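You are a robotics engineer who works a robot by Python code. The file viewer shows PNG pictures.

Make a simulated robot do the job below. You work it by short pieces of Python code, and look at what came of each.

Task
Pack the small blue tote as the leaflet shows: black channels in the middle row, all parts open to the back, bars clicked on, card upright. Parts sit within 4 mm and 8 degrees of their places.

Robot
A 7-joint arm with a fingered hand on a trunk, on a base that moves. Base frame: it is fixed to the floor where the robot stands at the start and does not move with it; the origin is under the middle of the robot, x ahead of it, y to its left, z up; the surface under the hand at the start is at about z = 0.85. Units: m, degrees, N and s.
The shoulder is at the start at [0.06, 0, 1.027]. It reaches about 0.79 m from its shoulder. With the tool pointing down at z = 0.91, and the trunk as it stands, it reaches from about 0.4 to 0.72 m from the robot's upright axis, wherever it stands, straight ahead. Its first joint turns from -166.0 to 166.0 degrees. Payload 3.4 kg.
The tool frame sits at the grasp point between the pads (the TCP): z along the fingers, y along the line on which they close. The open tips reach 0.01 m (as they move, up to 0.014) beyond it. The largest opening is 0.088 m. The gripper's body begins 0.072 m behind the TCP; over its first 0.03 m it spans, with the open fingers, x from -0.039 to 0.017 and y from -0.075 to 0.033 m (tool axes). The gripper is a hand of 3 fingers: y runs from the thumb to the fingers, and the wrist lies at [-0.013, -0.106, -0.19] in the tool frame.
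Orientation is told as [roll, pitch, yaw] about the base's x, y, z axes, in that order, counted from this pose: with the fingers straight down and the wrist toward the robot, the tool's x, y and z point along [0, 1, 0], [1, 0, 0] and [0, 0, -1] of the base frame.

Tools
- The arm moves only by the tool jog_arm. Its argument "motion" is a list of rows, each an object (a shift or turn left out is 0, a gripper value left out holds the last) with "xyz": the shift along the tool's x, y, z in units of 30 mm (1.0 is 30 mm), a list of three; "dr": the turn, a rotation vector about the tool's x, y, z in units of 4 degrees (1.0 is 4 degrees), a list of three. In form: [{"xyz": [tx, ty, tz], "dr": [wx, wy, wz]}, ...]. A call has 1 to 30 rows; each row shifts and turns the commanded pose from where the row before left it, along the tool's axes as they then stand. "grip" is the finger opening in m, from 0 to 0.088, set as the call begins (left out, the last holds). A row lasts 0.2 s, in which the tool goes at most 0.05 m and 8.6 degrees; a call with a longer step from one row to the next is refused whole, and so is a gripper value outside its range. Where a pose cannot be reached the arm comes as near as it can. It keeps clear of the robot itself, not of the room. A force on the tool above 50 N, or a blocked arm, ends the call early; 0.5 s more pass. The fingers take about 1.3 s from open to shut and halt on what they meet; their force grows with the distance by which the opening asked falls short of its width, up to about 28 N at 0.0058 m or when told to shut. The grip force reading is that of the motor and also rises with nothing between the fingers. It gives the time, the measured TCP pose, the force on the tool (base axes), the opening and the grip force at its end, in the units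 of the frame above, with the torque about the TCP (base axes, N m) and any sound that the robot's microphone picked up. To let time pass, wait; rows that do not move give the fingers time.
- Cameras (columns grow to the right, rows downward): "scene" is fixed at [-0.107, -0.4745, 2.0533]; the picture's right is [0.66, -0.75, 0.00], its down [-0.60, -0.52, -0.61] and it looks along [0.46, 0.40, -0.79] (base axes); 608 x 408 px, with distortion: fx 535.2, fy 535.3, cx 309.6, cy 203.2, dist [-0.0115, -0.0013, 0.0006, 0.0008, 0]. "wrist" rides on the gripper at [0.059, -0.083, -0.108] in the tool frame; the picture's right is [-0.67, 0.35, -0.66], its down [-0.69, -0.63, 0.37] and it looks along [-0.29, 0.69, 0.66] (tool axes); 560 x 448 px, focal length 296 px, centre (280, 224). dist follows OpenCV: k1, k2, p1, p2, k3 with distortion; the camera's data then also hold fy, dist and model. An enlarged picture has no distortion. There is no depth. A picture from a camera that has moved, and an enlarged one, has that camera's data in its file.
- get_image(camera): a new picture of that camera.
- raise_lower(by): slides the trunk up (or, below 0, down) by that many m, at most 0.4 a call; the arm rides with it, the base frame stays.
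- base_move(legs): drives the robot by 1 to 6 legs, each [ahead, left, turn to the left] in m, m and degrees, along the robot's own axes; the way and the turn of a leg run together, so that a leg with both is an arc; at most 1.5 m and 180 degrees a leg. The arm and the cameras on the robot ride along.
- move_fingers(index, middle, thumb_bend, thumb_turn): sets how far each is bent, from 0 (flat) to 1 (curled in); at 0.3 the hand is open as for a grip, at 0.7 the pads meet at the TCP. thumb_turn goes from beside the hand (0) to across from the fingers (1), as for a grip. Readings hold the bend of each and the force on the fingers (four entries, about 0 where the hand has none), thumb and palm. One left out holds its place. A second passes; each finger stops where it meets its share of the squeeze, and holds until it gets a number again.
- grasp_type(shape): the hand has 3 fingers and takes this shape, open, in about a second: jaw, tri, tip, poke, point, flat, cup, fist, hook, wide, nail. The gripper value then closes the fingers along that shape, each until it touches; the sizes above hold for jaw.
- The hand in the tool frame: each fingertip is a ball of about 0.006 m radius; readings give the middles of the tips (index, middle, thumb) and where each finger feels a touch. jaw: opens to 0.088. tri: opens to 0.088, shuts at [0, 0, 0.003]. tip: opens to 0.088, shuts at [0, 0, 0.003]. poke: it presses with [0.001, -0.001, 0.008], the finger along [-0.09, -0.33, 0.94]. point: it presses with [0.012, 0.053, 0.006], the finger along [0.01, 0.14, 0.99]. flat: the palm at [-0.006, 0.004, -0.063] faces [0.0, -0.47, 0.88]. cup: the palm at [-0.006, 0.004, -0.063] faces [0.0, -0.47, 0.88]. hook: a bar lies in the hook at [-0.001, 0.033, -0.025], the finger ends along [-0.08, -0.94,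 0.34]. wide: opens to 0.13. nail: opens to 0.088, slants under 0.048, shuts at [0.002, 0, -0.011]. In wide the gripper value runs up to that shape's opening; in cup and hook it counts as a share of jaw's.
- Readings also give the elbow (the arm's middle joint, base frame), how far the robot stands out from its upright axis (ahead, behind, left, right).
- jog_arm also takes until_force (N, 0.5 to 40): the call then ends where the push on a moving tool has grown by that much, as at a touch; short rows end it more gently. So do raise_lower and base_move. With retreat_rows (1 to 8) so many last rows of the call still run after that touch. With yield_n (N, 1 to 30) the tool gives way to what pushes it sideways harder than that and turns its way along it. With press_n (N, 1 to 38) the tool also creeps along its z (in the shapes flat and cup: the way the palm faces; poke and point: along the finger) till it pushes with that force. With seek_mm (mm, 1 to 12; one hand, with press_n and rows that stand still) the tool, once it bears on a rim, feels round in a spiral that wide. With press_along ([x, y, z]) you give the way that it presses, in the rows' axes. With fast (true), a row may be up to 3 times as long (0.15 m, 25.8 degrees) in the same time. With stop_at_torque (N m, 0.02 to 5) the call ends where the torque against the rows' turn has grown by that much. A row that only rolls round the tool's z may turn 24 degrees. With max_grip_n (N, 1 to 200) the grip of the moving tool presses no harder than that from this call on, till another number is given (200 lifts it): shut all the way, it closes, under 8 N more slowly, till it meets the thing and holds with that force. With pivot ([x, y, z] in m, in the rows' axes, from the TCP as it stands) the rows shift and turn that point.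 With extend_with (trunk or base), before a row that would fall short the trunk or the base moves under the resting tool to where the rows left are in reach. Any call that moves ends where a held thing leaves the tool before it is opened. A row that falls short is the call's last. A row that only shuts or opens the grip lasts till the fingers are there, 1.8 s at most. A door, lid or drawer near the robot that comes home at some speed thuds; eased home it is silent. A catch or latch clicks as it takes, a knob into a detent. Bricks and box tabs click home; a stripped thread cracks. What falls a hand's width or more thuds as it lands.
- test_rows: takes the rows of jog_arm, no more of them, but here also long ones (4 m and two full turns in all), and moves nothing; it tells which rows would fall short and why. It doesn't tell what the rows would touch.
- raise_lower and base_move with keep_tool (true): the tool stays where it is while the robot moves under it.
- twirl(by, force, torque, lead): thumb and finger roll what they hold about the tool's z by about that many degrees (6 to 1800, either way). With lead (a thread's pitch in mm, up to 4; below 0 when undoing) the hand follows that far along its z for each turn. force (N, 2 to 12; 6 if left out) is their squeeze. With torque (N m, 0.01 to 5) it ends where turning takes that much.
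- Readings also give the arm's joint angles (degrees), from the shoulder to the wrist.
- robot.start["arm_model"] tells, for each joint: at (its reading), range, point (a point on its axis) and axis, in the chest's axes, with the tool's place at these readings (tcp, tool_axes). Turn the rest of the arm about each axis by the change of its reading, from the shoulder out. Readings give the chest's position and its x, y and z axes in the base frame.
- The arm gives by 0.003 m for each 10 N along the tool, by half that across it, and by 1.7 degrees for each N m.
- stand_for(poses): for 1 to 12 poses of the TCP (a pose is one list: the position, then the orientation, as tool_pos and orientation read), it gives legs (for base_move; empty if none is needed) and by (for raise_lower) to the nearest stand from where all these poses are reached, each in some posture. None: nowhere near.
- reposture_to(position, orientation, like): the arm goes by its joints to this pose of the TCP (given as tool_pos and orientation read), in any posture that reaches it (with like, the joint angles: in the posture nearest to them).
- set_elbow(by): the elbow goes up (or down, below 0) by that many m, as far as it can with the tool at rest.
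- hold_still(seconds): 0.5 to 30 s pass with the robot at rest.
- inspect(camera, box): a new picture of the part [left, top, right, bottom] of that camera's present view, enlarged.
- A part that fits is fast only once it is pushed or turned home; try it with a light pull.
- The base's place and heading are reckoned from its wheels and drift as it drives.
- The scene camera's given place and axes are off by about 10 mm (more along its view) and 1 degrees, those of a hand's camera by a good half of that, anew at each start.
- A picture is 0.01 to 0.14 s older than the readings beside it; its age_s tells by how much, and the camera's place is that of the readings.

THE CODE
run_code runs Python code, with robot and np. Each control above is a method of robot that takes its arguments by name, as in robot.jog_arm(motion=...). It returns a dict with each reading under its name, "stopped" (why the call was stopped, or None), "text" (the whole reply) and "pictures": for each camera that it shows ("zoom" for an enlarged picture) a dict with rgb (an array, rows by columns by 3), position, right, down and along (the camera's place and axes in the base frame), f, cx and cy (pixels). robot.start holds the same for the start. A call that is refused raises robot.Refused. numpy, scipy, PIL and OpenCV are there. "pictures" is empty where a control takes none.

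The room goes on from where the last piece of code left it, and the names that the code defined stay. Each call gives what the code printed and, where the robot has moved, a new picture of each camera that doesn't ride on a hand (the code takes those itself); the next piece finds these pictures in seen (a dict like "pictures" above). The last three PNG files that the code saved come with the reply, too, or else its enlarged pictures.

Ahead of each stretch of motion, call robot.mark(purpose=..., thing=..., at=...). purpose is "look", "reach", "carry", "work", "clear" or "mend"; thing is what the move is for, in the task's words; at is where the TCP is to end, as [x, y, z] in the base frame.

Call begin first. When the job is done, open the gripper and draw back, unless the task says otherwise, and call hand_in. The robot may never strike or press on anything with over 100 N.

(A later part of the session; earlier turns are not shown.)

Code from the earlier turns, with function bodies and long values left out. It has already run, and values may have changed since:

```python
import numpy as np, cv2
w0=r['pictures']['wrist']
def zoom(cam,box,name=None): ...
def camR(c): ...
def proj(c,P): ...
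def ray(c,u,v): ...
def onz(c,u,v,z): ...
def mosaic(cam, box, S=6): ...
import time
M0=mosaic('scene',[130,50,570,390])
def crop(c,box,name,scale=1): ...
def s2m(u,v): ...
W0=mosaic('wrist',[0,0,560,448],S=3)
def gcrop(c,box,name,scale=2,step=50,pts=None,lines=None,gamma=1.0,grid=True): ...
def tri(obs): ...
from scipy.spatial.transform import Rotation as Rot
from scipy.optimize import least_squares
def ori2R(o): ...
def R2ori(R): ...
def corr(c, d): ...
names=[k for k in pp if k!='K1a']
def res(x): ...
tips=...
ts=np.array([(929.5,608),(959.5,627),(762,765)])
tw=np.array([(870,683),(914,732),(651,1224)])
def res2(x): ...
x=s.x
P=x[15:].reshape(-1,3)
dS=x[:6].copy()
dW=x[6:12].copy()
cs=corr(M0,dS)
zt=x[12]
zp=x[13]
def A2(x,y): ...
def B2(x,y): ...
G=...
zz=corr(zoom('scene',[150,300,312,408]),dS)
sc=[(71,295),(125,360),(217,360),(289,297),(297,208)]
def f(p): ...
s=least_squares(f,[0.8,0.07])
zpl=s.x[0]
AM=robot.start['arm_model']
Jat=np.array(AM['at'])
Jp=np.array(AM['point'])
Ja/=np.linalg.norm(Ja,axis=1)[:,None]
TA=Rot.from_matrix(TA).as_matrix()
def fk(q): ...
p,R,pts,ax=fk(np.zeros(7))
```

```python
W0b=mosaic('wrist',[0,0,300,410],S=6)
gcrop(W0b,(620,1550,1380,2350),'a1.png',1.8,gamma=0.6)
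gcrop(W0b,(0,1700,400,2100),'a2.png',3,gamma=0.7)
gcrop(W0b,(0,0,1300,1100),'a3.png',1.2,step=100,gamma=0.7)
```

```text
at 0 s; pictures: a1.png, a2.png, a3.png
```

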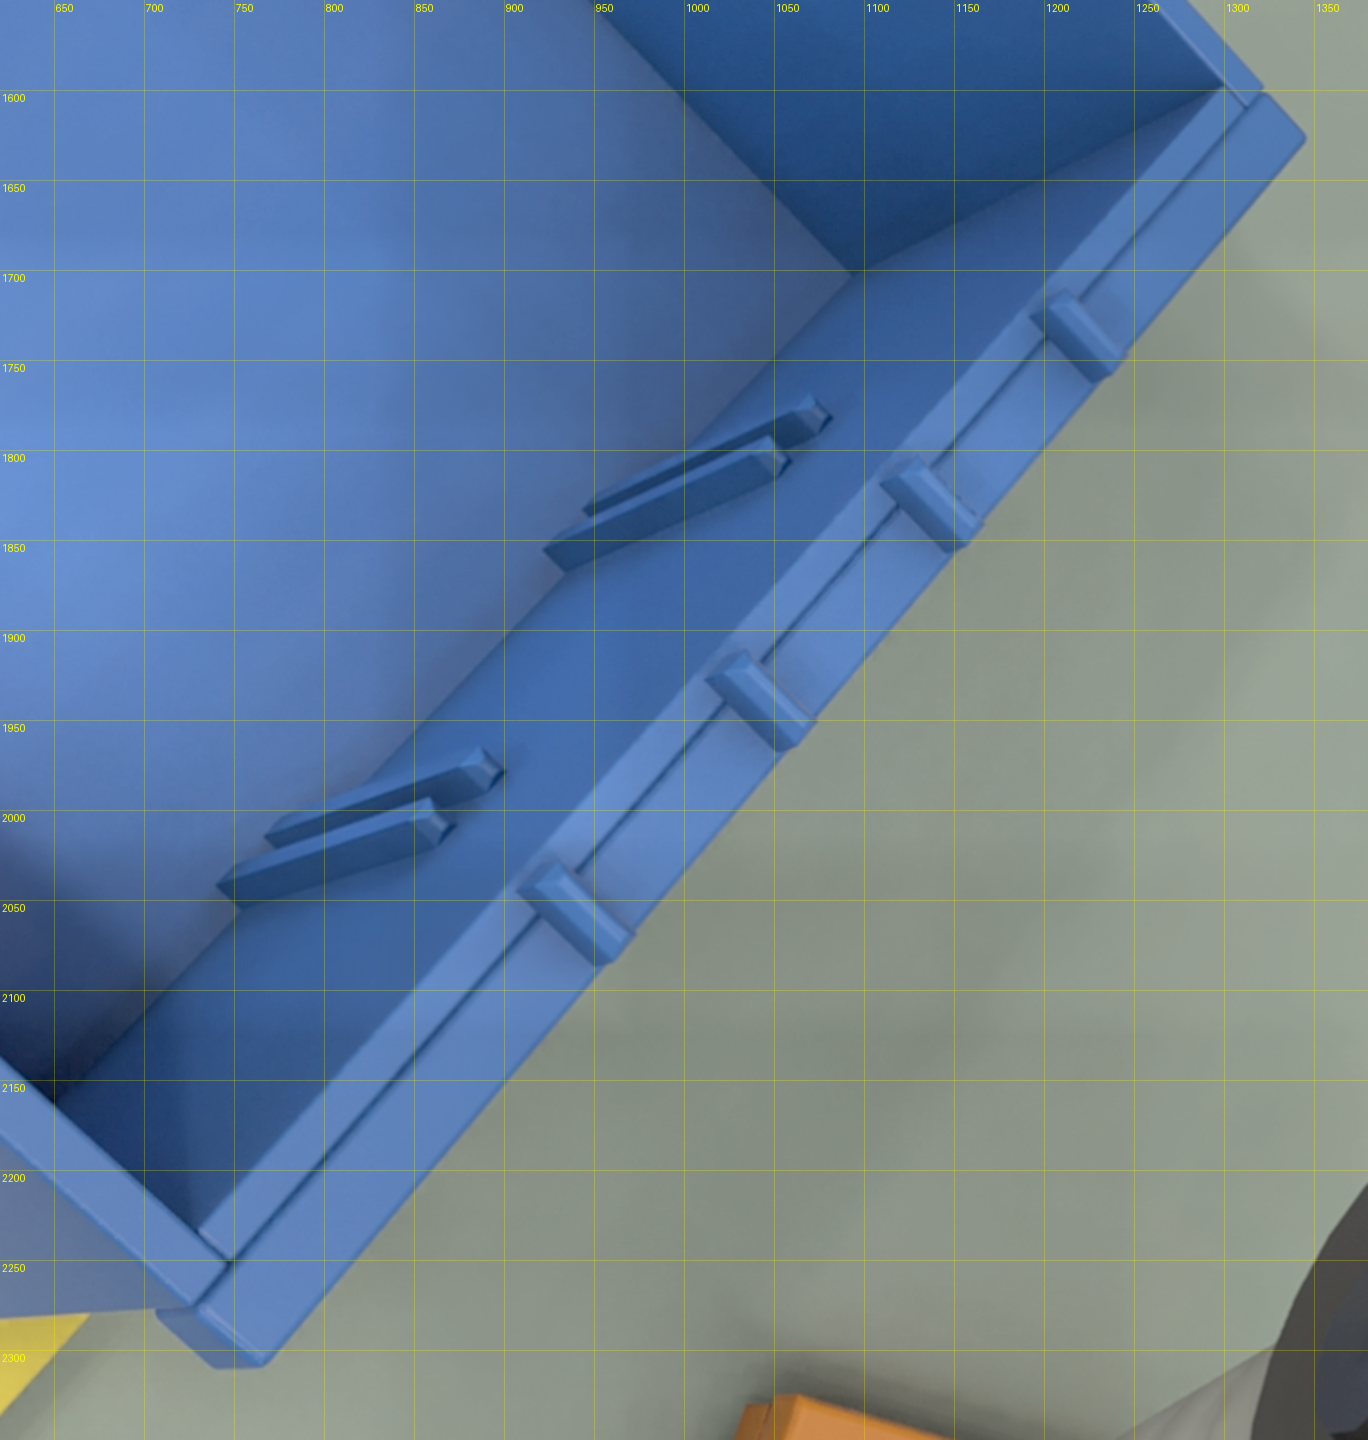

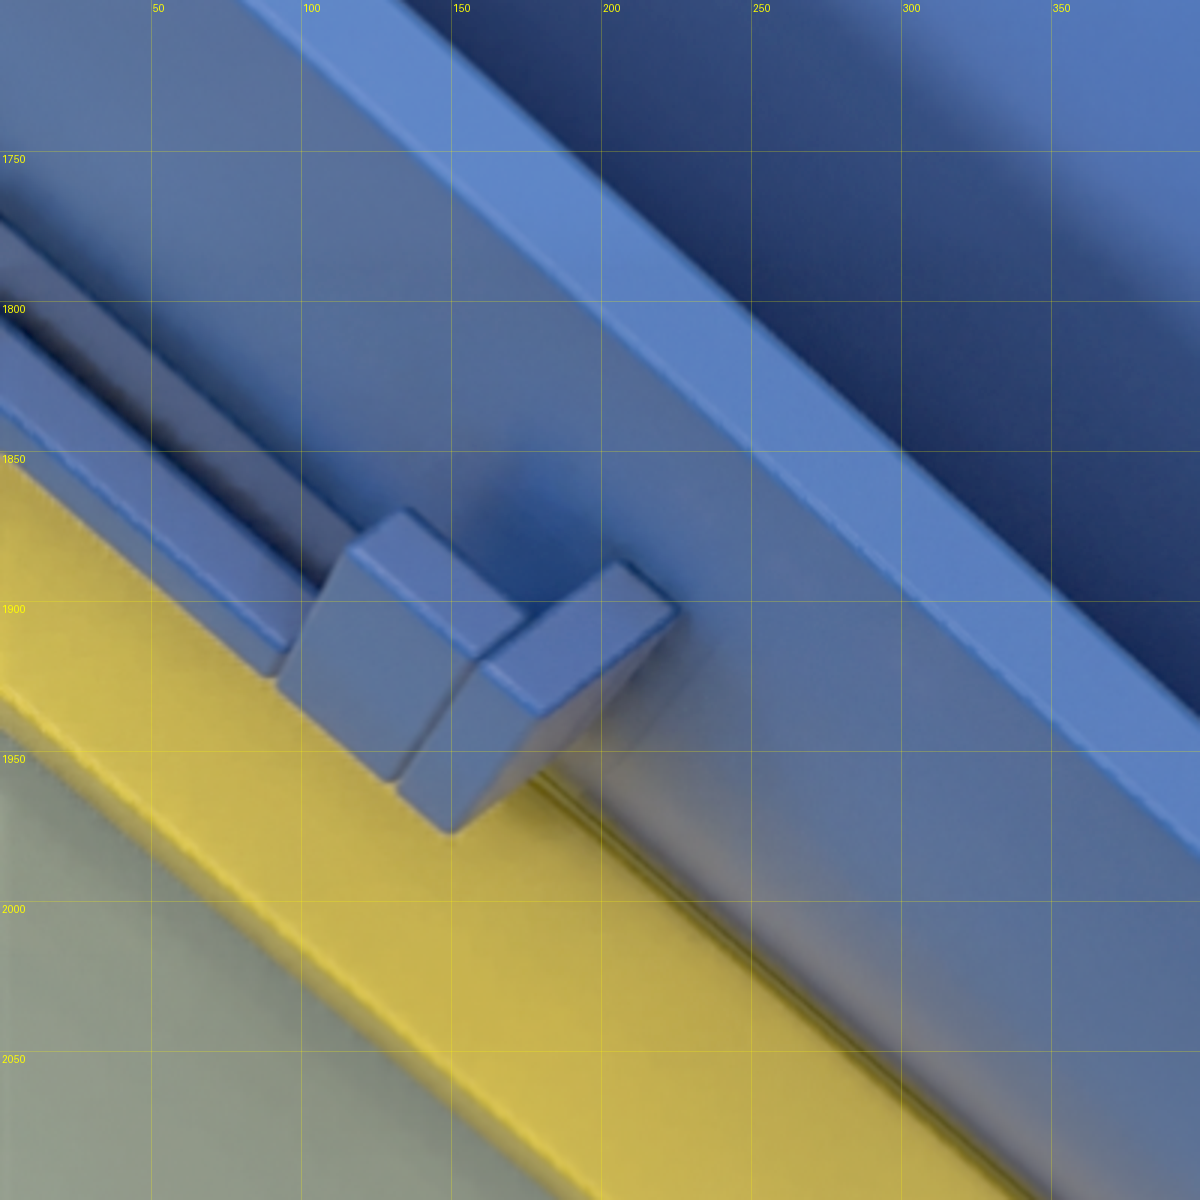

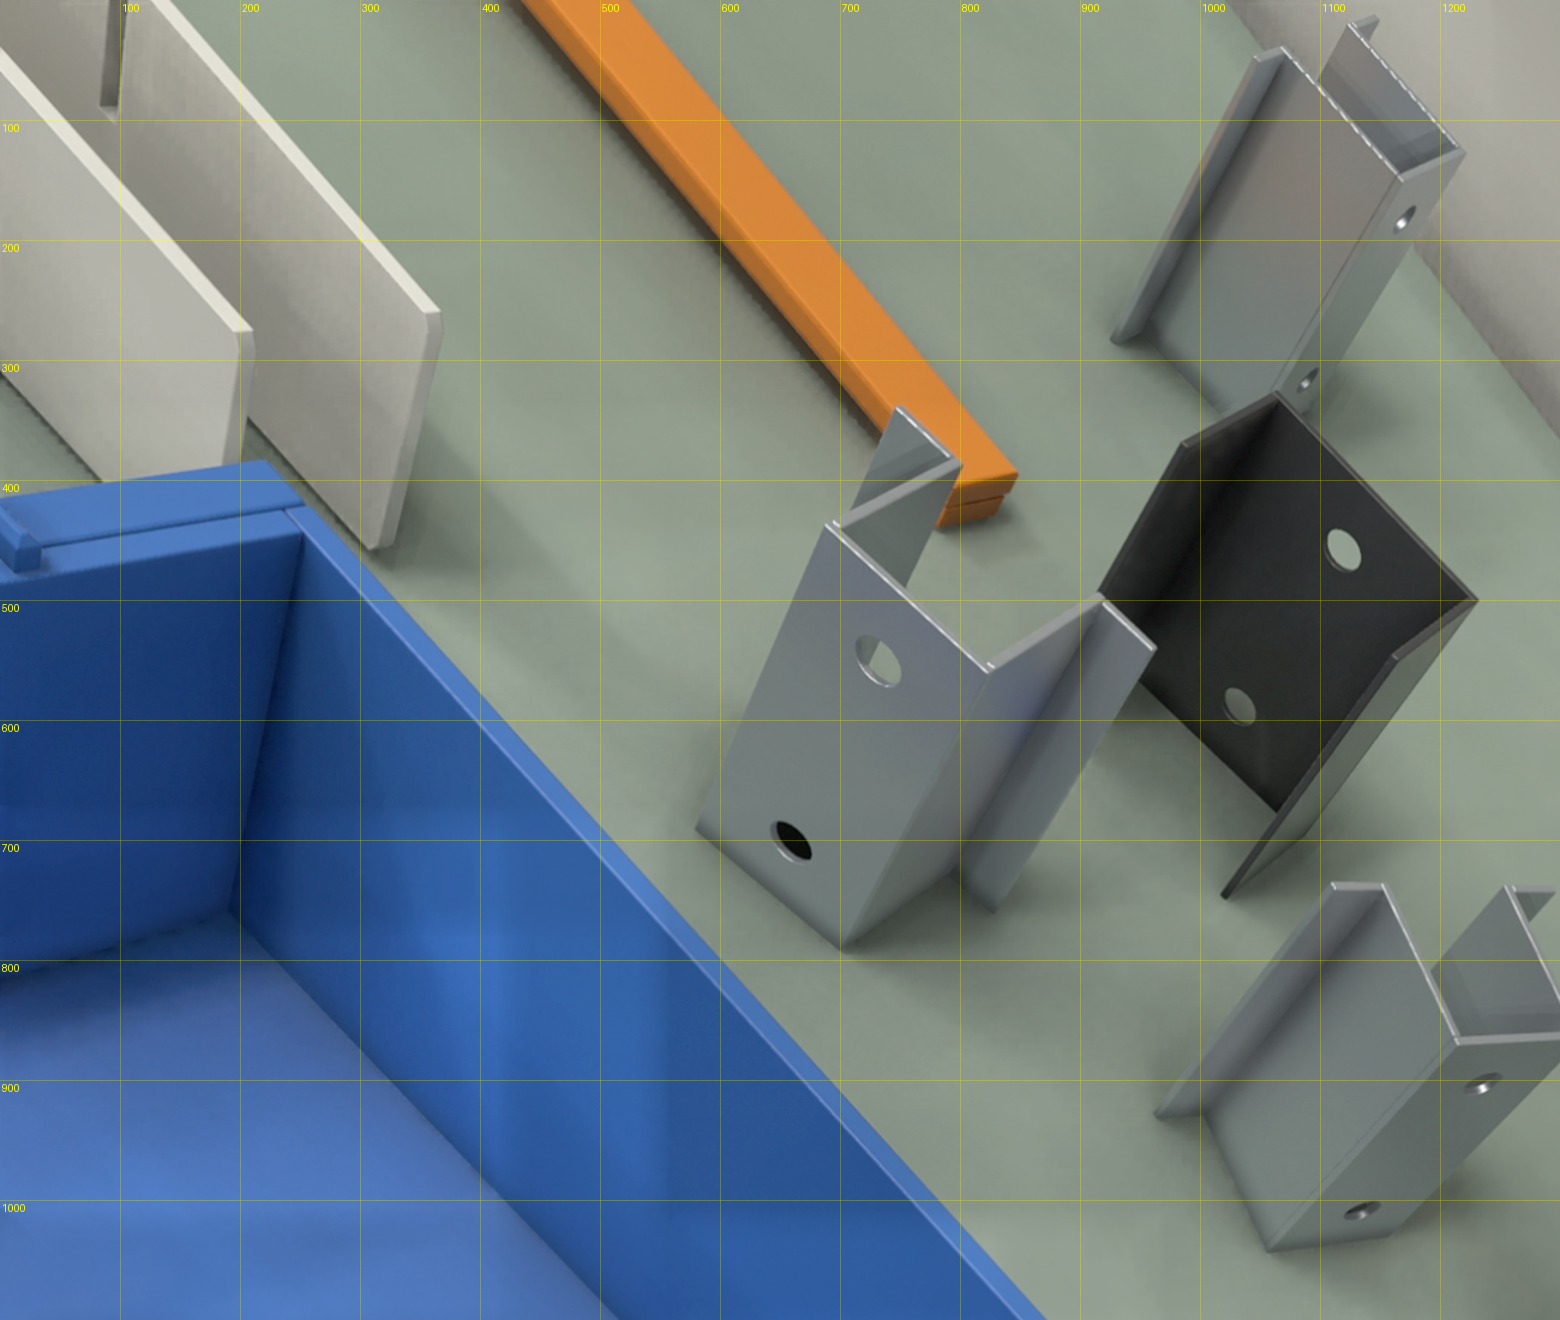

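```python
src=r'''
from scipy.ndimage import map_coordinates, gaussian_filter1d
def rv2R(v): return cv2.Rodrigues(np.array(v,float))[0]
def Rz(a): c,s=np.cos(a),np.sin(a); return np.array([[c,-s,0],[s,c,0],[0,0,1.]])
def boxedges(b):
    x0,x1,y0,y1,z0,z1=b; E=[]
    for y in(y0,y1):
        for z in(z0,z1): E.append(((x0,y,z),(x1,y,z)))
    for x in(x0,x1):
        for z in(z0,z1): E.append(((x,y0,z),(x,y1,z)))
    for x in(x0,x1):
        for y in(y0,y1): E.append(((x,y,z0),(x,y,z1)))
    return E
def extr(poly,z0,z1):
    E=[];n=len(poly)
    for i in range(n):
        a,b=poly[i],poly[(i+1)%n]
        E+=[((*a,z0),(*b,z0)),((*a,z1),(*b,z1)),((*a,z0),(*a,z1))]
    return E
def plate(poly,t):
    E=[];n=len(poly)
    for i in range(n):
        a,b=poly[i],poly[(i+1)%n]
        E+=[((-t/2,*a),(-t/2,*b)),((t/2,*a),(t/2,*b))]
    return E
def geom(kind,p):
    if kind=='hat':
        D,W,F,t,H=p['hD']/2,p['hW']/2,p['hF']/2,p['ht'],p['hH']
        poly=[(-D,-W),(D-t,-W),(D-t,-F),(D,-F),(D,-W+t),(-D+t,-W+t),(-D+t,W-t),(D,W-t),(D,F),(D-t,F),(D-t,W),(-D,W)]
        B=[(-D,-D+t,-W,W,0,H),(-D,D,-W,-W+t,0,H),(-D,D,W-t,W,0,H),(D-t,D,-F,-W,0,H),(D-t,D,W,F,0,H)]
        return extr(poly,0,H),B
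    if kind=='chan':
        D,W,t,H=p['kD']/2,p['kW']/2,p['kt'],p['kH']
        poly=[(-D,-W),(D,-W),(D,-W+t),(-D+t,-W+t),(-D+t,W-t),(D,W-t),(D,W),(-D,W)]
        return extr(poly,0,H),[(-D,-D+t,-W,W,0,H),(-D,D,-W,-W+t,0,H),(-D,D,W-t,W,0,H)]
    if kind=='long':
        L,H,t,s,w,c,d=p['lL']/2,p['lH'],p['lt'],p['lP'],p['lw']/2,0.003,p['ld']
        poly=[(-L+c,0),(L-c,0),(L,c),(L,H-c),(L-c,H)]; B=[(-t/2,t/2,-L+.001,L-.001,0,H-d)]; e=L-.001
        for y in(s,0,-s):
            poly+=[(y+w,H),(y+w,H-d),(y-w,H-d),(y-w,H)]; B.append((-t/2,t/2,y+w,e,H-d,H)); e=y-w
        B.append((-t/2,t/2,-L+.001,e,H-d,H)); poly+=[(-L+c,H),(-L,H-c),(-L,c)]
        return plate(poly,t),B
    if kind=='cross':
        L,H,t,s,w,c,d=p['cL']/2,p['cH'],p['ct'],p['cP']/2,p['cw']/2,0.003,p['cd']
        poly=[(-L+c,H),(L-c,H),(L,H-c),(L,c),(L-c,0)]; B=[(-t/2,t/2,-L+.001,L-.001,d,H)]; e=L-.001
        for y in(s,-s):
            poly+=[(y+w,0),(y+w,d),(y-w,d),(y-w,0)]; B.append((-t/2,t/2,y+w,e,0,d)); e=y-w
        B.append((-t/2,t/2,-L+.001,e,0,d)); poly+=[(-L+c,0),(-L,c),(-L,H-c)]
        return plate(poly,t),B
    if kind=='card':
        b=(-p['dt']/2,p['dt']/2,-p['dL']/2,p['dL']/2,0,p['dH']); return boxedges(b),[b]
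    if kind=='bar':
        L,W,t=p['bL']/2,p['bW']/2,p['bt']; b=(-W,W,-L,L,0,t)
        return boxedges(b),[b]
    if kind=='tote':
        L,D,t,H,fl,fh,tf=p['tL']/2,p['tD']/2,p['tt'],p['tH'],p['tfl'],p['tfh'],p['ttf']
        B=[(-D-t,D+t,-L-t,L+t,0,tf),(-D-t,-D,-L-t,L+t,0,H),(D,D+t,-L-t,L+t,0,H)]
        E=[]
        for s in(-1,1):
            y0,y1=sorted((s*L,s*(L+t))); B.append((-D-t,D+t,y0,y1,0,H))
            y0,y1=sorted((s*(L+t),s*(L+t+fl))); B.append((-D-t,D+t,y0,y1,H-fh,H))
            Y=s*(L+t+fl)
            E+=[((-D,s*L,H),(D,s*L,H)),((s*D,-L,H),(s*D,L,H)),((-D-t,Y,H),(D+t,Y,H)),((s*(D+t),-L-t-fl,H),(s*(D+t),L+t+fl,H)),
                ((-D,s*L,tf),(D,s*L,tf)),((s*D,-L,tf),(s*D,L,tf)),((-D-t,Y,H-fh),(D+t,Y,H-fh))]
            for q in(-1,1):
                E+=[((q*D,s*L,tf),(q*D,s*L,H)),((q*(D+t),s*(L+t),0.01),(q*(D+t),s*(L+t),H-fh)),((q*(D+t),Y,H-fh),(q*(D+t),Y,H))]
                for g in(-1,1):
                    x0,x1=sorted((q*p['gP']/2+g*p['gw']/2,q*p['gP']/2+g*(p['gw']/2+p['gt']))); y0,y1=sorted((s*L,s*(L-p['gd'])))
                    B.append((x0,x1,y0,y1,tf,p['gH']))
                    E+=[((x,s*(L-p['gd']),tf),(x,s*(L-p['gd']),p['gH']-.004)) for x in(x0,x1)]
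        return E,B
def objpose(o,p):
    v=[p[o+'.'+k] for k in('x','y','z','a','b','c')]
    return Rz(v[5])@rv2R([v[3],0,0])@rv2R([0,v[4],0]) if not OBJ[o].get('R0') is not None else OBJ[o]['R0']@rv2R(v[3:]), np.array([v[0],v[1],v[2]+(p['ztab'] if not OBJ[o].get('held') else 0)])
def standT(k,p):
    if k==0: return np.eye(3),np.zeros(3)
    R=Rz(p['s%d.c'%k]); c=np.array([*STAND[k],0])
    return R,c-R@c+np.array([p['s%d.x'%k],p['s%d.y'%k],p['s%d.z'%k]])
def vtool(V,p):
    # tool pose of a view in the world
    Rs,ts=standT(V['stand'],p); d=np.array([p.get(V['id']+'.%d'%i,0) for i in range(6)])
    return Rs@rv2R(d[3:])@V['Rt'],Rs@(V['pt']+d[:3])+ts
def vcam(V,p):
    if V['cam']=='scene':
        d=np.array([p['S%d'%i] for i in range(6)]); R=V['Rc']
        return rv2R(d[3:]).T@R,V['pc']+R.T@d[:3]
    d=np.array([p['W%d'%i] for i in range(6)]); Rt,pt=vtool(V,p)
    return rv2R(d[3:]).T@RCT@Rt.T, pt+Rt@(PCT+RCT.T@d[:3])
def vc(V,p=None):
    R,t=vcam(V,p or PAR); return dict(position=t,right=R[0],down=R[1],along=R[2],f=V['f'],cx=V['cx'],cy=V['cy'],rgb=V['rgb'])
def wpose(o,V,p):
    R,t=objpose(o,p)
    if OBJ[o].get('held'):
        Rt,pt=vtool(V,p); return Rt@R,pt+Rt@t
    return R,t
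def prj(V,R,t,P):
    q=(P-t)@R.T; z=np.maximum(q[:,2],1e-3)
    return np.stack([V['f']*q[:,0]/z+V['cx'],V['f']*q[:,1]/z+V['cy']],1),q[:,2]
def segdist(C,P,a,b):
    # least distance between rays C->P and segment a-b (sampled)
    n=max(2,int(np.linalg.norm(b-a)/0.012)+1); Q=a+np.linspace(0,1,n)[:,None]*(b-a)
    d=P-C; L=np.linalg.norm(d,axis=1); d=d/L[:,None]
    s=np.clip((Q-C)@d.T,0,L[None,:]); return np.linalg.norm(C+s[...,None]*d[None]-Q[:,None],axis=2).min(0)
def capsules(V,p):
    Rt,pt=vtool(V,p); T=lambda v:pt+Rt@np.array(v); f=np.array(V['tips']); C=[]
    for i,x in((0,0.011),(1,-0.014)):
        m=[x*0.8,min(0.052,f[i][1]*0.6+0.023),-0.030]
        C+=[(T(f[i]),T(m),0.0095),(T(m),T([x,0.025,-0.072]),0.012)]
    m=[0,f[2][1]*0.6-0.017,-0.035]
    C+=[(T(f[2]),T(m),0.011),(T(m),T([0,-0.03,-0.07]),0.016),(T([-0.005,0.02,-0.075]),T([-0.01,-0.04,-0.1]),0.026)]
    if V['cam']=='scene':
        Rs,ts=standT(V['stand'],p); _,_,pts,_=fk(V['q']); pts=(pts@V['Rch'].T+V['pch'])@Rs.T+ts
        C+=[(T([-0.01,-0.03,-0.09]),pts[5],0.048),(pts[5],pts[3],0.06),(pts[3],pts[1],0.065),(T([0.05,-0.085,-0.115]),T([0.02,-0.08,-0.14]),0.03)]
    return C
def visible(V,P,p,objs):
    R,C=vcam(V,p); uv,z=prj(V,R,C,P); h,w=V['rgb'].shape[:2]
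    ok=(z>0.02)&(uv[:,0]>12)&(uv[:,0]<w-12)&(uv[:,1]>12)&(uv[:,1]<h-12)
    if not ok.any(): return ok
    idx=np.where(ok)[0]; Q=P[idx]; good=np.ones(len(idx),bool)
    for o in objs:
        Ro,to=wpose(o,V,p); c=(C-to)@Ro; d=(Q-C)@Ro; d[np.abs(d)<1e-9]=1e-9
        for b in geom(OBJ[o]['kind'],p)[1]:
            b=np.array(b).reshape(3,2); lo=b[:,0]+8e-5; hi=b[:,1]-8e-5
            t0=(lo-c)/d; t1=(hi-c)/d; tn=np.minimum(t0,t1).max(1); tx=np.maximum(t0,t1).min(1)
            good&=~((tn<tx)&(tn<1)&(tx>0))
    for a,b,r in capsules(V,p): good&=segdist(C,Q,a,b)>r
    ok[idx]=good; return ok
def samples(V,o,p,gap=14):
    E=np.array(geom(OBJ[o]['kind'],p)[0],float); Ro,to=wpose(o,V,p); R,C=vcam(V,p)
    Ew=E@Ro.T+to; a,za=prj(V,R,C,Ew[:,0]); b,zb=prj(V,R,C,Ew[:,1]); ei=[];ss=[]
    for i in range(len(E)):
        L=np.linalg.norm(a[i]-b[i]); n=int(min(L/gap,60))
        if n<1 or np.linalg.norm(E[i,0]-E[i,1])<0.005: continue
        ei+=[i]*n; ss+=list((np.arange(n)+.5)/n)
    ei=np.array(ei,int); ss=np.array(ss)
    if len(ei)==0: return ei,ss,np.zeros((0,2)),np.zeros((0,2))
    P=Ew[ei,0]+ss[:,None]*(Ew[ei,1]-Ew[ei,0]); ok=visible(V,P,p,V['objs'])
    ei,ss,P=ei[ok],ss[ok],P[ok]; uv,_=prj(V,R,C,P); u2,_=prj(V,R,C,P+1e-3*(Ew[ei,1]-Ew[ei,0]))
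    tg=u2-uv; tg/=np.maximum(np.linalg.norm(tg,axis=1)[:,None],1e-12)
    return ei,ss,uv,tg
def measure(V,o,p,rad,thr=0.9):
    ei,ss,uv,tg=samples(V,o,p)
    if len(ei)==0: return None
    nr=np.stack([-tg[:,1],tg[:,0]],1); k=np.arange(-rad-4,rad+4.01,0.5); tt=np.arange(-4,4.1,2)
    X=uv[:,None,None,:]+k[None,:,None,None]*nr[:,None,None,:]+tt[None,None,:,None]*tg[:,None,None,:]
    n=len(ei); Xf=X.reshape(n,-1,2).astype(np.float32)
    pr=cv2.remap(V['rgb'],Xf[...,0],Xf[...,1],cv2.INTER_LINEAR,borderMode=cv2.BORDER_REPLICATE).reshape(n,len(k),len(tt),3).astype(np.float32).mean(2)
    pr=255*(pr/255)**0.7
    g=np.linalg.norm(gaussian_filter1d(pr,2.0,axis=1,order=1)*2,axis=2)
    pk=np.zeros_like(g); pk[:,1:-1]=(g[:,1:-1]>=g[:,:-2])&(g[:,1:-1]>g[:,2:]); pk[:,np.abs(k)>rad]=0
    sc=pk*np.minimum(g,14)**0.7*np.exp(-0.5*(k/(0.6*rad))**2)[None]
    j=sc.argmax(1).clip(1,len(k)-2); ar=np.arange(n); gm=g[ar,j]; ok=(sc[ar,j]>0)&(gm>thr)
    den=g[ar,j-1]-2*gm+g[ar,j+1]; off=k[j]+0.25*(g[ar,j-1]-g[ar,j+1])/np.where(np.abs(den)>1e-6,den,-1)
    if ok.sum()==0: return None
    w=np.minimum(gm/6,1)**0.7
    return dict(V=V,o=o,ei=ei[ok],ss=ss[ok],m=(uv+off[:,None]*nr)[ok],nr=nr[ok],w=w[ok],ntot=n)
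def mres(Ms,p):
    out=[]; gc={}; cc={}
    for M in Ms:
        V=M['V']; o=M['o']
        if V['id']+V['cam'] not in cc: cc[V['id']+V['cam']]=vcam(V,p)
        R,C=cc[V['id']+V['cam']]; Ro,to=wpose(o,V,p)
        kd=OBJ[o]['kind']
        if kd not in gc: gc[kd]=np.array(geom(kd,p)[0],float)
        E=gc[kd]; P=(E[M['ei'],0]+M['ss'][:,None]*(E[M['ei'],1]-E[M['ei'],0]))@Ro.T+to
        out.append(((prj(V,R,C,P)[0]-M['m'])*M['nr']).sum(1))
    return np.concatenate(out) if out else np.zeros(0)
def solve(Ms,free,extra=None,sig=1.0,its=4):
    w0=np.concatenate([M['w'] for M in Ms]) if Ms else np.zeros(0)
    mu=np.array([PRI.get(k,(PAR[k],1))[0] for k in free]); sg=np.array([PRI.get(k,(0,0.3))[1] for k in free])
    F=lambda:(mres(Ms,PAR),np.array(extra(PAR)) if extra else np.zeros(0))
    r,e=F(); J=np.zeros((len(r),len(free))); Je=np.zeros((len(e),len(free)))
    for i,k in enumerate(free):
        v=PAR[k]; PAR[k]=v+1e-5; r2,e2=F(); PAR[k]=v; J[:,i]=(r2-r)/1e-5; Je[:,i]=(e2-e)/1e-5
    x=np.array([PAR[k] for k in free]); dx=np.zeros(len(free))
    for it in range(its*2):
        rr=r+J@dx; w=w0/(1+(rr/sig)**2)/(3*max(sig,1))**2
        A=(J.T*w)@J+Je.T@Je+np.diag(1/sg**2); b=(J.T*w)@r+Je.T@e+(x-mu)/sg**2
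        dx=-np.linalg.solve(A,b)
    for k,v in zip(free,x+dx): PAR[k]=float(v)
    return dict(zip(free,np.sqrt(np.diag(np.linalg.inv(A)))))
def fit(pairs,free,rads=(16,10,6,4,3,3),extra=None,verbose=True):
    for rad in rads:
        Ms=[m for m in(measure(V,o,PAR,rad) for V,o in pairs) if m]
        sd=solve(Ms,free,extra,sig=max(0.7,rad/4))
    if verbose:
        for M in Ms:
            r=mres([M],PAR); print(' ',M['V']['id'],M['V']['cam'],M['o'],'n',M['ntot'],'inl',int((np.abs(r)<1.5).sum()),'med %.2f'%np.median(np.abs(r)))
    return sd
def show(V,name,objs=None,box=None,scale=None,gamma=0.75,marg=60,maxw=1300,grid=False):
    L=[]
    for o in (objs or V['objs']):
        ei,ss,uv,tg=samples(V,o,PAR,gap=10)
        L+=[(u-2*t,u+2*t) for u,t in zip(uv,tg)]
    h,w=V['rgb'].shape[:2]
    if box is None:
        if L:
            U=np.array([l[0] for l in L]); box=(max(0,U[:,0].min()-marg),max(0,U[:,1].min()-marg),min(w,U[:,0].max()+marg),min(h,U[:,1].max()+marg))
        else: box=(0,0,w,h)
    scale=scale or min(3,maxw/max(box[2]-box[0],box[3]-box[1]))
    gcrop(V,box,name,scale,step=100,lines=L,gamma=gamma,grid=grid)
def orth(R): u,_,v=np.linalg.svd(R); return u@v
def mkview(vid,cam,big,rd,objs,stand,wpic=None):
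    V=dict(id=vid,cam=cam,rgb=big['rgb'],f=big['f'],cx=big['cx'],cy=big['cy'],objs=list(objs),stand=stand,tips=rd['fingertips'],q=rd['joint angles'],
           pch=np.array(rd['chest position']),Rch=np.array(rd['chest axes']).T,Rc=orth(camR(big)),pc=np.array(big['position']),pt=np.array(rd['tool_pos']))
    w=big if cam=='wrist' else wpic
    V['Rt']=orth(camR(w)).T@RCT if w is not None else ori2R(rd['orientation'])
    for i in range(6):
        PAR.setdefault(vid+'.%d'%i,0.); PRI[vid+'.%d'%i]=(0,0.0003 if i<3 else np.radians(0.06))
    VIEWS[vid+cam[0]]=V
    return V
def addobj(o,kind,x,y,z,yaw,**kw):
    OBJ[o]=dict(kind=kind,**kw)
    for k,v in zip('xyzabc',(x,y,z,0,0,np.radians(yaw))): PAR[o+'.'+k]=float(v); PRI.pop(o+'.'+k,None)
def K(o,ks='xyc'): return [o+'.'+k for k in ks]
def pose(o): return np.array([PAR[o+'.'+k]*(1000 if k in 'xyz' else 180/np.pi) for k in 'xyzabc']).round(2)
'''
open('fitlib.py','w').write(src); exec(src)
PAR={};PRI={};OBJ={};VIEWS={};STAND={0:(0,0)}
Rt0=ori2R(robot.start['orientation']); RCT=orth(camR(w0)@Rt0); PCT=Rt0.T@(w0['position']-np.array(robot.start['tool_pos']))
print(RCT,PCT)
for i in range(6):
    PAR['S%d'%i]=dS[i]; PRI['S%d'%i]=(0,[.008,.008,.015,.012,.012,.012][i]); PAR['W%d'%i]=dW[i]; PRI['W%d'%i]=(0,.006 if i<3 else .008)
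PAR['ztab']=zt; PRI['ztab']=(.85,.006)
dims=dict(hD=37.5,hW=34,hF=57.5,ht=1.8,hH=87.7,kD=37.5,kW=57.5,kt=1.8,kH=87.5,lL=272,lH=58,lt=3,lP=69.3,lw=4.5,ld=29,cL=140,cH=58,ct=3,cP=48.4,cw=4.5,cd=29,dt=2.5,dL=100,dH=45,bL=308,bW=20,bt=6,tL=274,tD=142.5,tt=4,tH=95.5,tfl=8,tfh=9,ttf=4,gP=48.4,gw=4.5,gt=3,gd=5,gH=55)
for k,v in dims.items(): PAR[k]=v/1000; PRI[k]=(v/1000,0.003 if v>10 else 0.001)
a=np.radians(-6.7); c=(P[names.index('toteBR')]+P[names.index('toteFR')])/2+Rz(a)@[0,0.149,0]
addobj('tote','tote',c[0],c[1],0,-6.7)
def frompts(o,kind,q):
    q=np.array(q); d=(q[0]+q[3]-q[1]-q[2])/2; c=q.mean(0); addobj(o,kind,c[0],c[1],0,np.degrees(np.arctan2(d[1],d[0])))
for k,v in G.items(): frompts(k,'hat',[onz(cs,*p,zp) for p in v])
for k in('G2','G3','G4'): frompts(k,'hat',[P[names.index(k+s)] for s in 'abcd'])
frompts('K2','chan',[P[names.index('K2'+s)] for s in 'abcd'])
frompts('K1','chan',[onz(cs,*p,zp) for p in[(1005,371.5),(1049,330.5),(1140.5,376.5),(1094.5,418)]])
frompts('K3','chan',[onz(cs,*p,zp) for p in[(1495,489.5),(1420,475.5),(1395,557),(1473,570.5)]])
addobj('L2','long',0.6922,0.539,0.006,-7.1); addobj('L1','long',0.6603,0.543,0.006,-7.1)
for k,(x_,y_) in {'C3':(0.6371,0.6161),'C2':(0.6054,0.62),'C1':(0.5737,0.6238)}.items():
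    c=np.array([x_,y_,0])+Rz(a)@[0,-0.067,0]; addobj(k,'cross',c[0],c[1],0.006,-7.1)
addobj('BA','bar',0.8226,0.5266,0.007,-7.3)
q=np.array([0.4519,0.0162,0]);q2=np.array([0.5255,-0.2801,0]); yaw=np.degrees(np.arctan2(*(q-q2)[1::-1]))-90; c=(q+q2)/2+Rz(np.radians(yaw))@[-0.01,0,0]
addobj('BB','bar',c[0],c[1],0.007,yaw)
ALL=list(OBJ)
V0s=mkview('v0','scene',M0,robot.start,ALL,0,w0); V0w=mkview('v0','wrist',W0,robot.start,ALL,0)
show(V0s,'a1.png',maxw=1700); show(V0w,'a2.png',maxw=1500)
```

```text
[[-0.6693  0.3492 -0.6558]
 [-0.6864 -0.6284  0.366 ]
 [-0.2843  0.6951  0.6603]] [ 0.0585 -0.0832 -0.1076]
at 0 s; pictures: a1.png, a2.png
```

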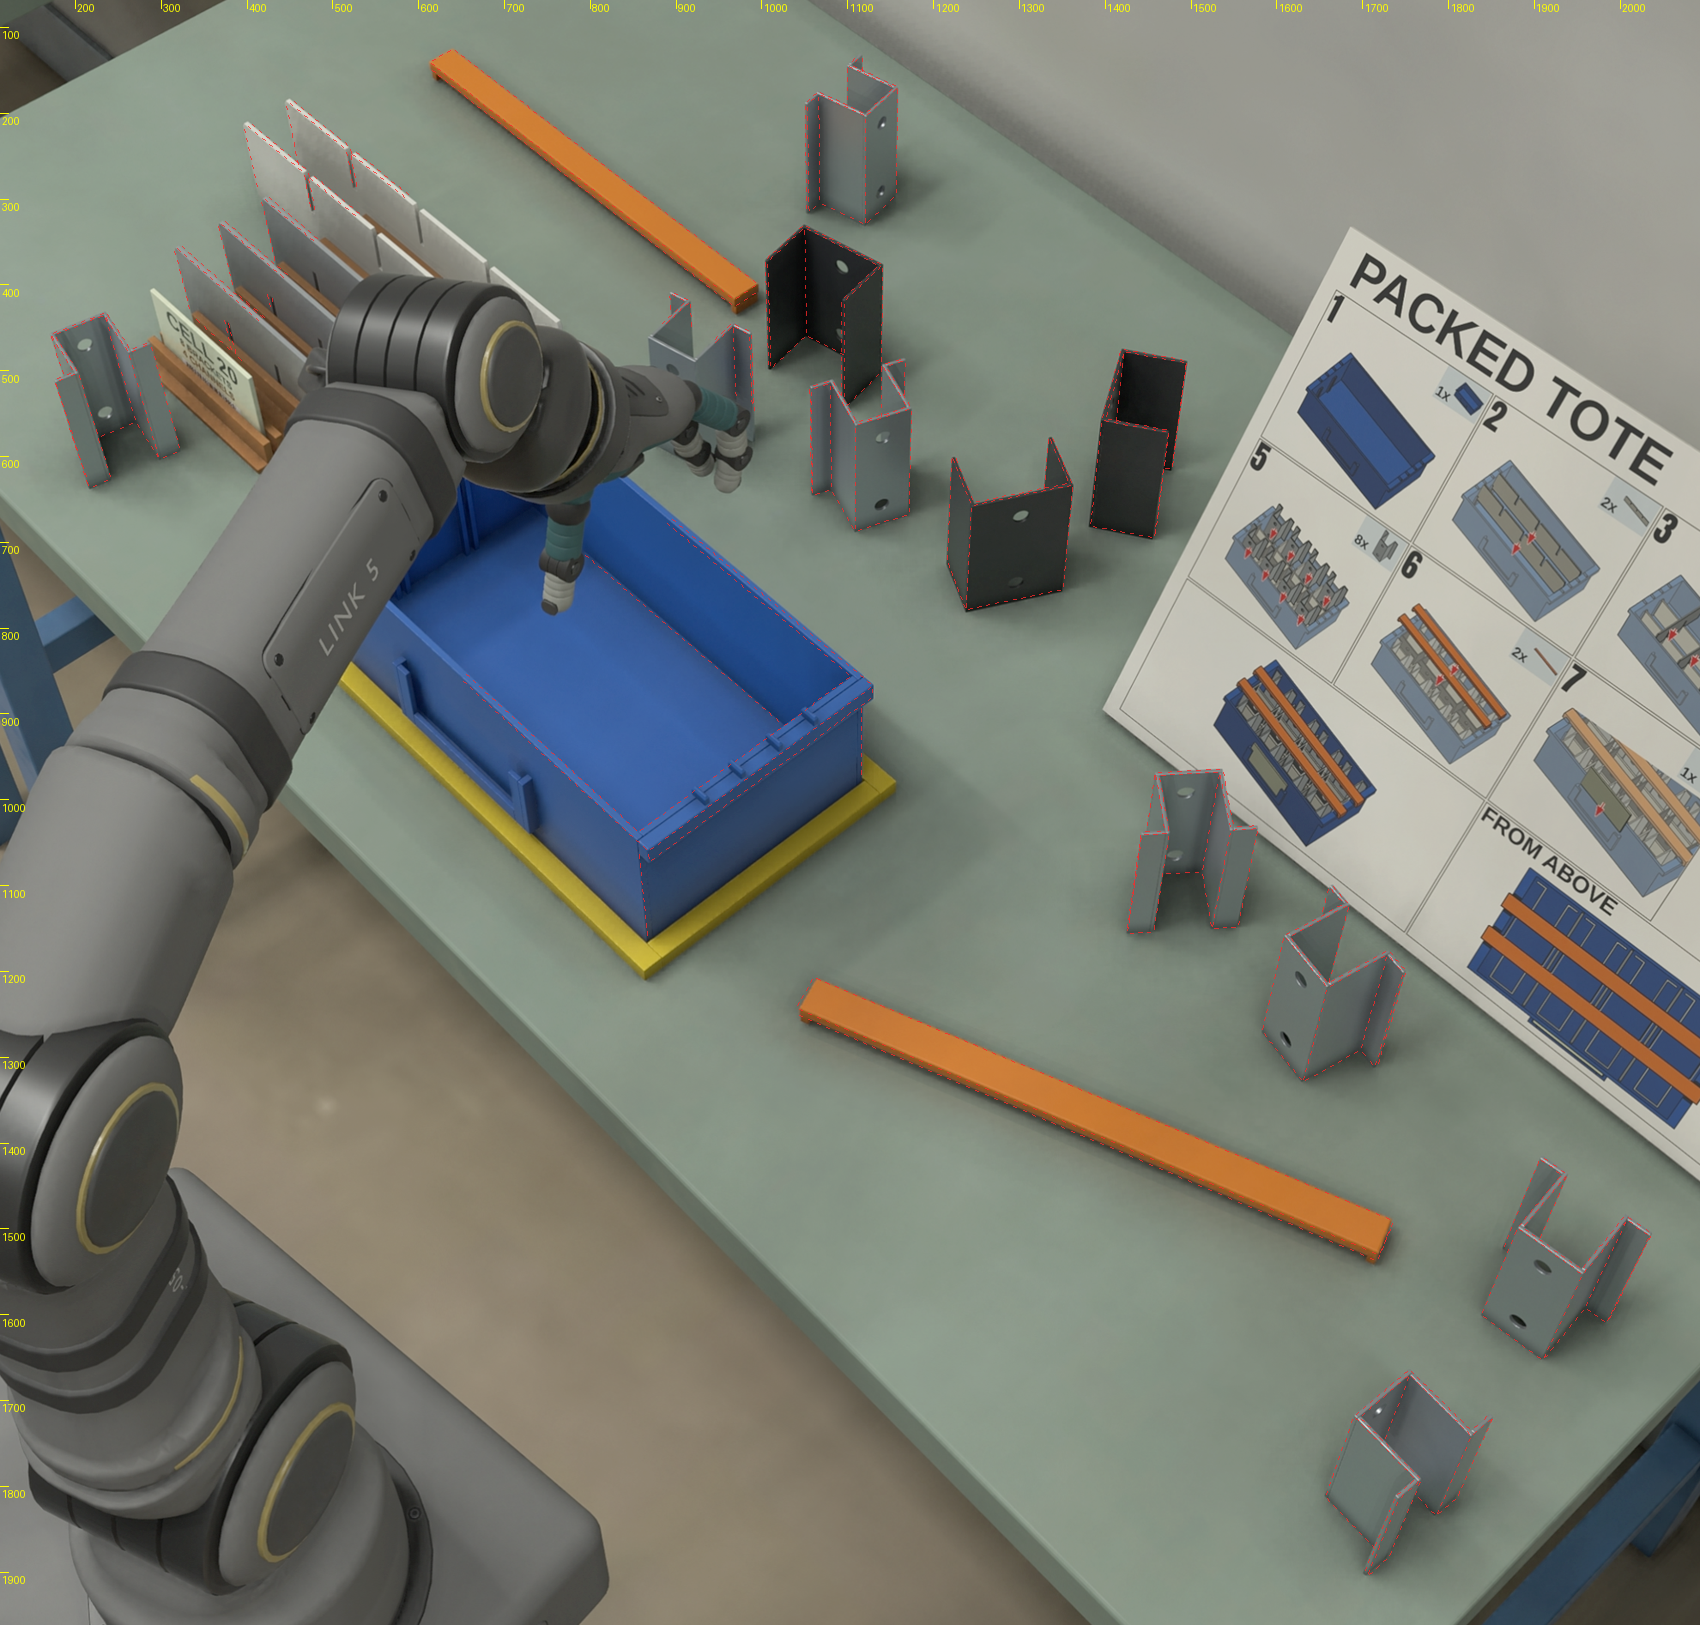

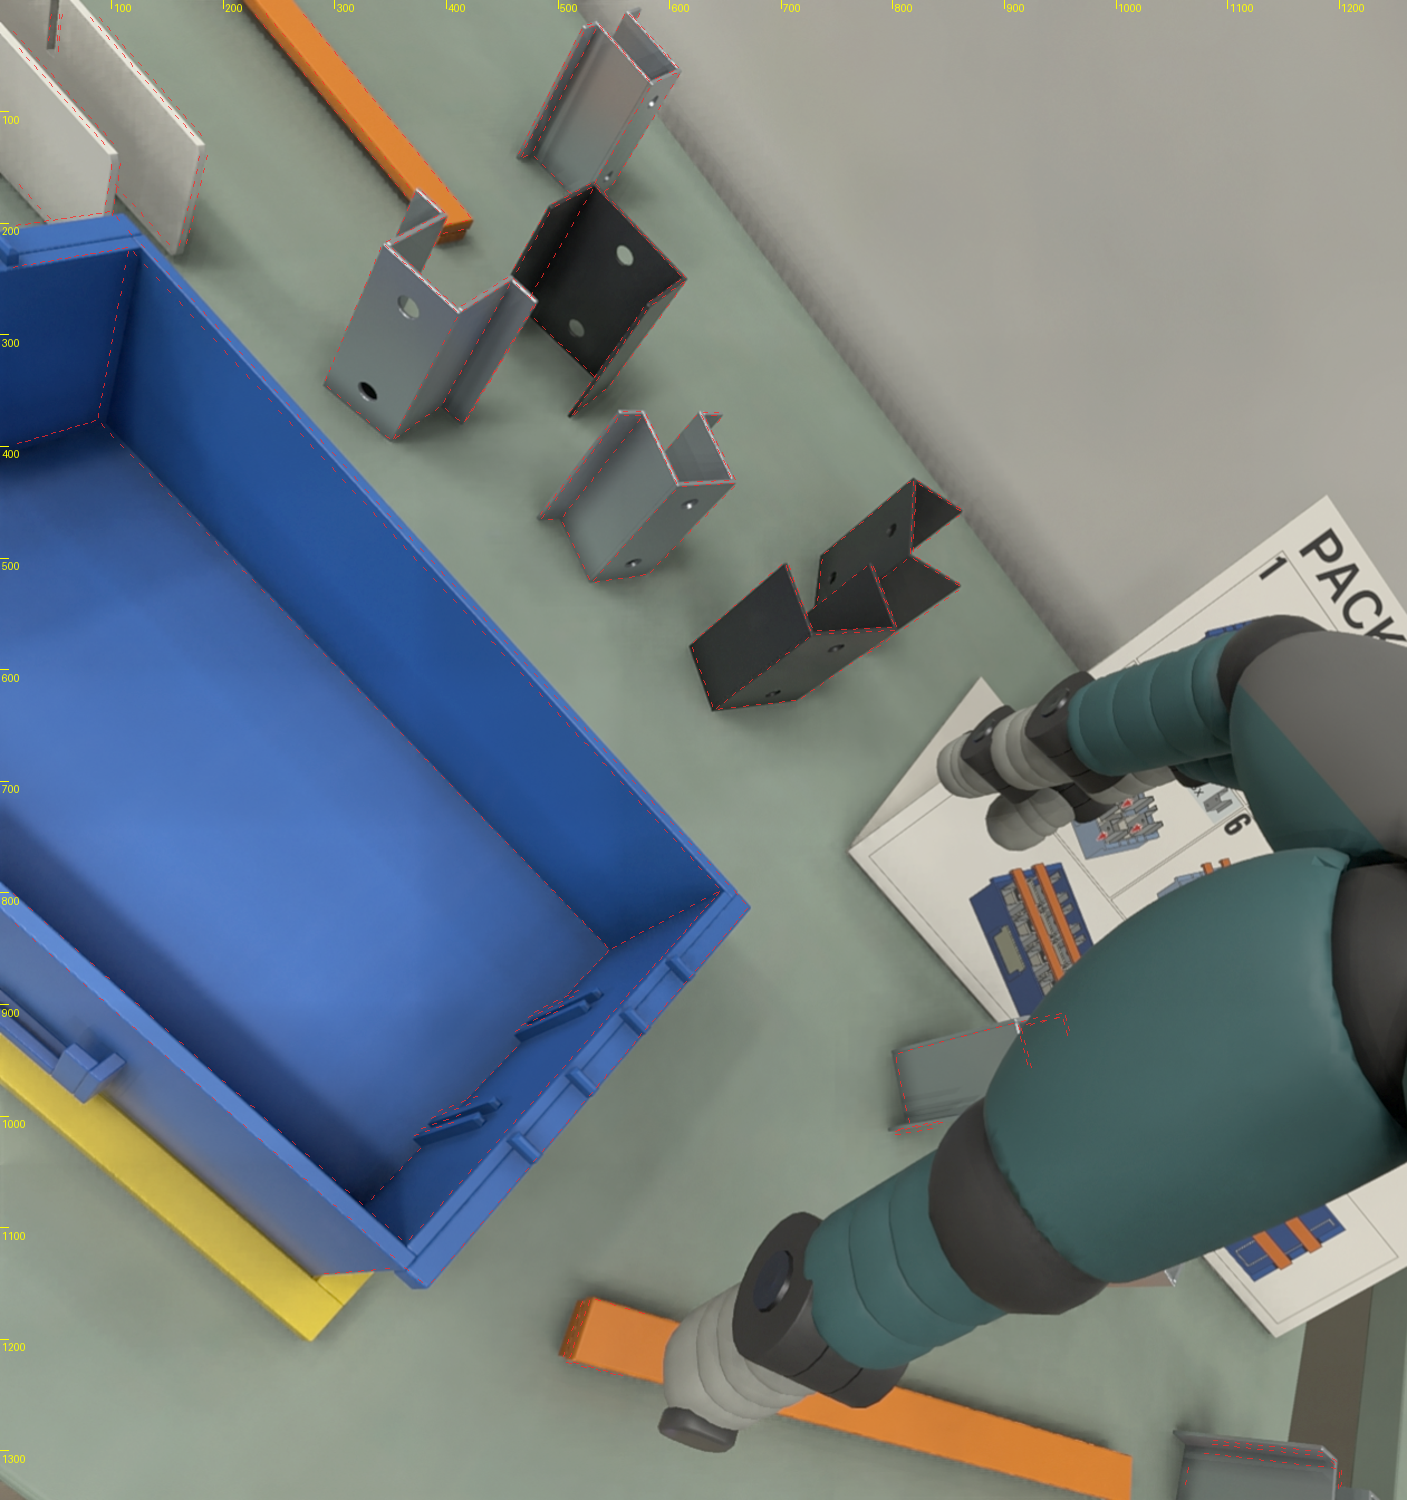

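```python
TIPOBS=[(V0s,ts,2.),(V0w,tw,3.)]
def tipres(p):
    out=[]
    for V,uv,s in TIPOBS:
        Rt,pt=vtool(V,p); R,C=vcam(V,p); T=np.array(V['tips'])@Rt.T+pt; m=~np.isnan(uv[:,0])
        out+=list(((prj(V,R,C,T)[0]-uv)[m]/s).ravel())
    return out
CAM=['S%d'%i for i in range(6)]+['W%d'%i for i in range(6)]+['ztab']
pairs=[(V,o) for V in(V0s,V0w) for o in ALL]
t0=time.time()
free=CAM+sum([K(o) for o in ALL],[])+['L1.z','L2.z','BA.z','BB.z']+[k for k in dims if k[0] in 'hkltb' or k in('gP','gw','gd')]
sd=fit(pairs,free,rads=(8,6,4,3,3),extra=tipres)
print(time.time()-t0)
print({k:(round(PAR[k]*1000,2),round(sd[k]*1000,2)) for k in free if '.' not in k})
for o in ALL: print(o,pose(o))
show(V0w,'a2.png',maxw=1500,box=(0,0,900,1200))
```

```text
v0 scene tote n 179 inl 158 med 0.19
  v0 scene G1 n 91 inl 79 med 0.35
  v0 scene G5 n 96 inl 80 med 0.30
  v0 scene G6 n 94 inl 81 med 0.29
  v0 scene G7 n 105 inl 101 med 0.20
  v0 scene G8 n 104 inl 93 med 0.28
  v0 scene G2 n 83 inl 64 med 0.28
  v0 scene G3 n 34 inl 24 med 0.48
  v0 scene G4 n 84 inl 79 med 0.35
  v0 scene K2 n 72 inl 67 med 0.18
  v0 scene K1 n 90 inl 69 med 0.36
  v0 scene K3 n 85 inl 78 med 0.21
  v0 scene L2 n 35 inl 34 med 0.06
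  v0 scene L1 n 33 inl 33 med 0.04
  v0 scene C3 n 17 inl 17 med 0.13
  v0 scene C2 n 24 inl 24 med 0.11
  v0 scene C1 n 32 inl 25 med 0.24
  v0 scene BA n 102 inl 101 med 0.09
  v0 scene BB n 163 inl 162 med 0.07
  v0 wrist tote n 370 inl 363 med 0.16
  v0 wrist G5 n 42 inl 26 med 0.66
  v0 wrist G7 n 23 inl 22 med 0.44
  v0 wrist G2 n 69 inl 64 med 0.30
  v0 wrist G3 n 94 inl 91 med 0.33
  v0 wrist G4 n 80 inl 68 med 0.23
  v0 wrist K2 n 62 inl 61 med 0.20
  v0 wrist K1 n 77 inl 61 med 0.33
  v0 wrist K3 n 44 inl 41 med 0.46
  v0 wrist L2 n 45 inl 45 med 0.15
  v0 wrist L1 n 27 inl 27 med 0.10
  v0 wrist BA n 53 inl 53 med 0.14
  v0 wrist BB n 15 inl 11 med 0.39
4.673782587051392
{'S0': (-1.15, np.float64(3.47)), 'S1': (0.77, np.float64(1.95)), 'S2': (-2.13, np.float64(4.69)), 'S3': (-8.8, np.float64(1.53)), 'S4': (5.13, np.float64(2.64)), 'S5': (8.94, np.float64(3.34)), 'W0': (2.11, np.float64(0.41)), 'W1': (-9.08, np.float64(0.63)), 'W2': (0.58, np.float64(0.68)), 'W3': (-0.07, np.float64(3.05)), 'W4': (9.48, np.float64(2.1)), 'W5': (-3.73, np.float64(2.68)), 'ztab': (851.52, np.float64(1.59)), 'hD': (37.68, np.float64(0.26)), 'hW': (33.75, np.float64(0.24)), 'hF': (57.6, np.float64(0.37)), 'ht': (1.78, np.float64(0.13)), 'hH': (89.14, np.float64(0.52)), 'kD': (37.56, np.float64(0.35)), 'kW': (57.62, np.float64(0.39)), 'kt': (1.83, np.float64(0.24)), 'kH': (89.15, np.float64(0.55)), 'lL': (271.3, np.float64(1.88)), 'lH': (59.14, np.float64(1.16)), 'lt': (3.13, np.float64(0.3)), 'lP': (68.93, np.float64(0.75)), 'lw': (4.12, np.float64(0.74)), 'ld': (29.0, np.float64(3.0)), 'bL': (306.44, np.float64(1.37)), 'bW': (19.67, np.float64(0.24)), 'bt': (6.33, np.float64(0.35)), 'tL': (272.84, np.float64(1.17)), 'tD': (143.9, np.float64(0.61)), 'tt': (3.81, np.float64(0.13)),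 'tH': (98.82, np.float64(0.78)), 'tfl': (7.88, np.float64(0.23)), 'tfh': (9.7, np.float64(0.84)), 'ttf': (4.58, np.float64(0.66)), 'gP': (48.89, np.float64(1.23)), 'gw': (4.26, np.float64(0.81)), 'gd': (4.27, np.float64(0.35))}
tote [507.87 228.61   0.     0.     0.    -6.9 ]
G1 [ 472.23  575.56    0.      0.      0.   -108.04]
G5 [ 618.22  -91.13    0.      0.      0.   -135.85]
G6 [ 593.87 -192.99    0.      0.      0.    -18.96]
G7 [ 539.37 -356.59    0.      0.      0.     -1.71]
G8 [ 412.67 -354.9     0.      0.      0.   -100.85]
G2 [922.18 384.57   0.     0.     0.    94.35]
G3 [700.9  321.76   0.     0.     0.     4.95]
G4 [728.4  211.7    0.     0.     0.    63.03]
K2 [734.   115.14   0.     0.     0.    56.02]
K1 [ 792.85  300.73    0.      0.      0.   -175.86]
K3 [830.44  96.94   0.     0.     0.   -64.82]
L2 [689.67 536.71   5.81   0.     0.    -6.93]
L1 [658.31 540.91   5.49   0.     0.    -6.87]
C3 [627.33 545.78   6.     0.     0.    -6.45]
C2 [595.63 549.48   6.     0.     0.    -6.49]
C1 [564.01 553.55   6.     0.     0.    -6.62]
BA [819.16 523.47  10.11   0.     0.    -6.85]
BB [ 480.6  -135.97    8.97    0.      0.     14.27]
at 0 s; pictures: a2.png
```

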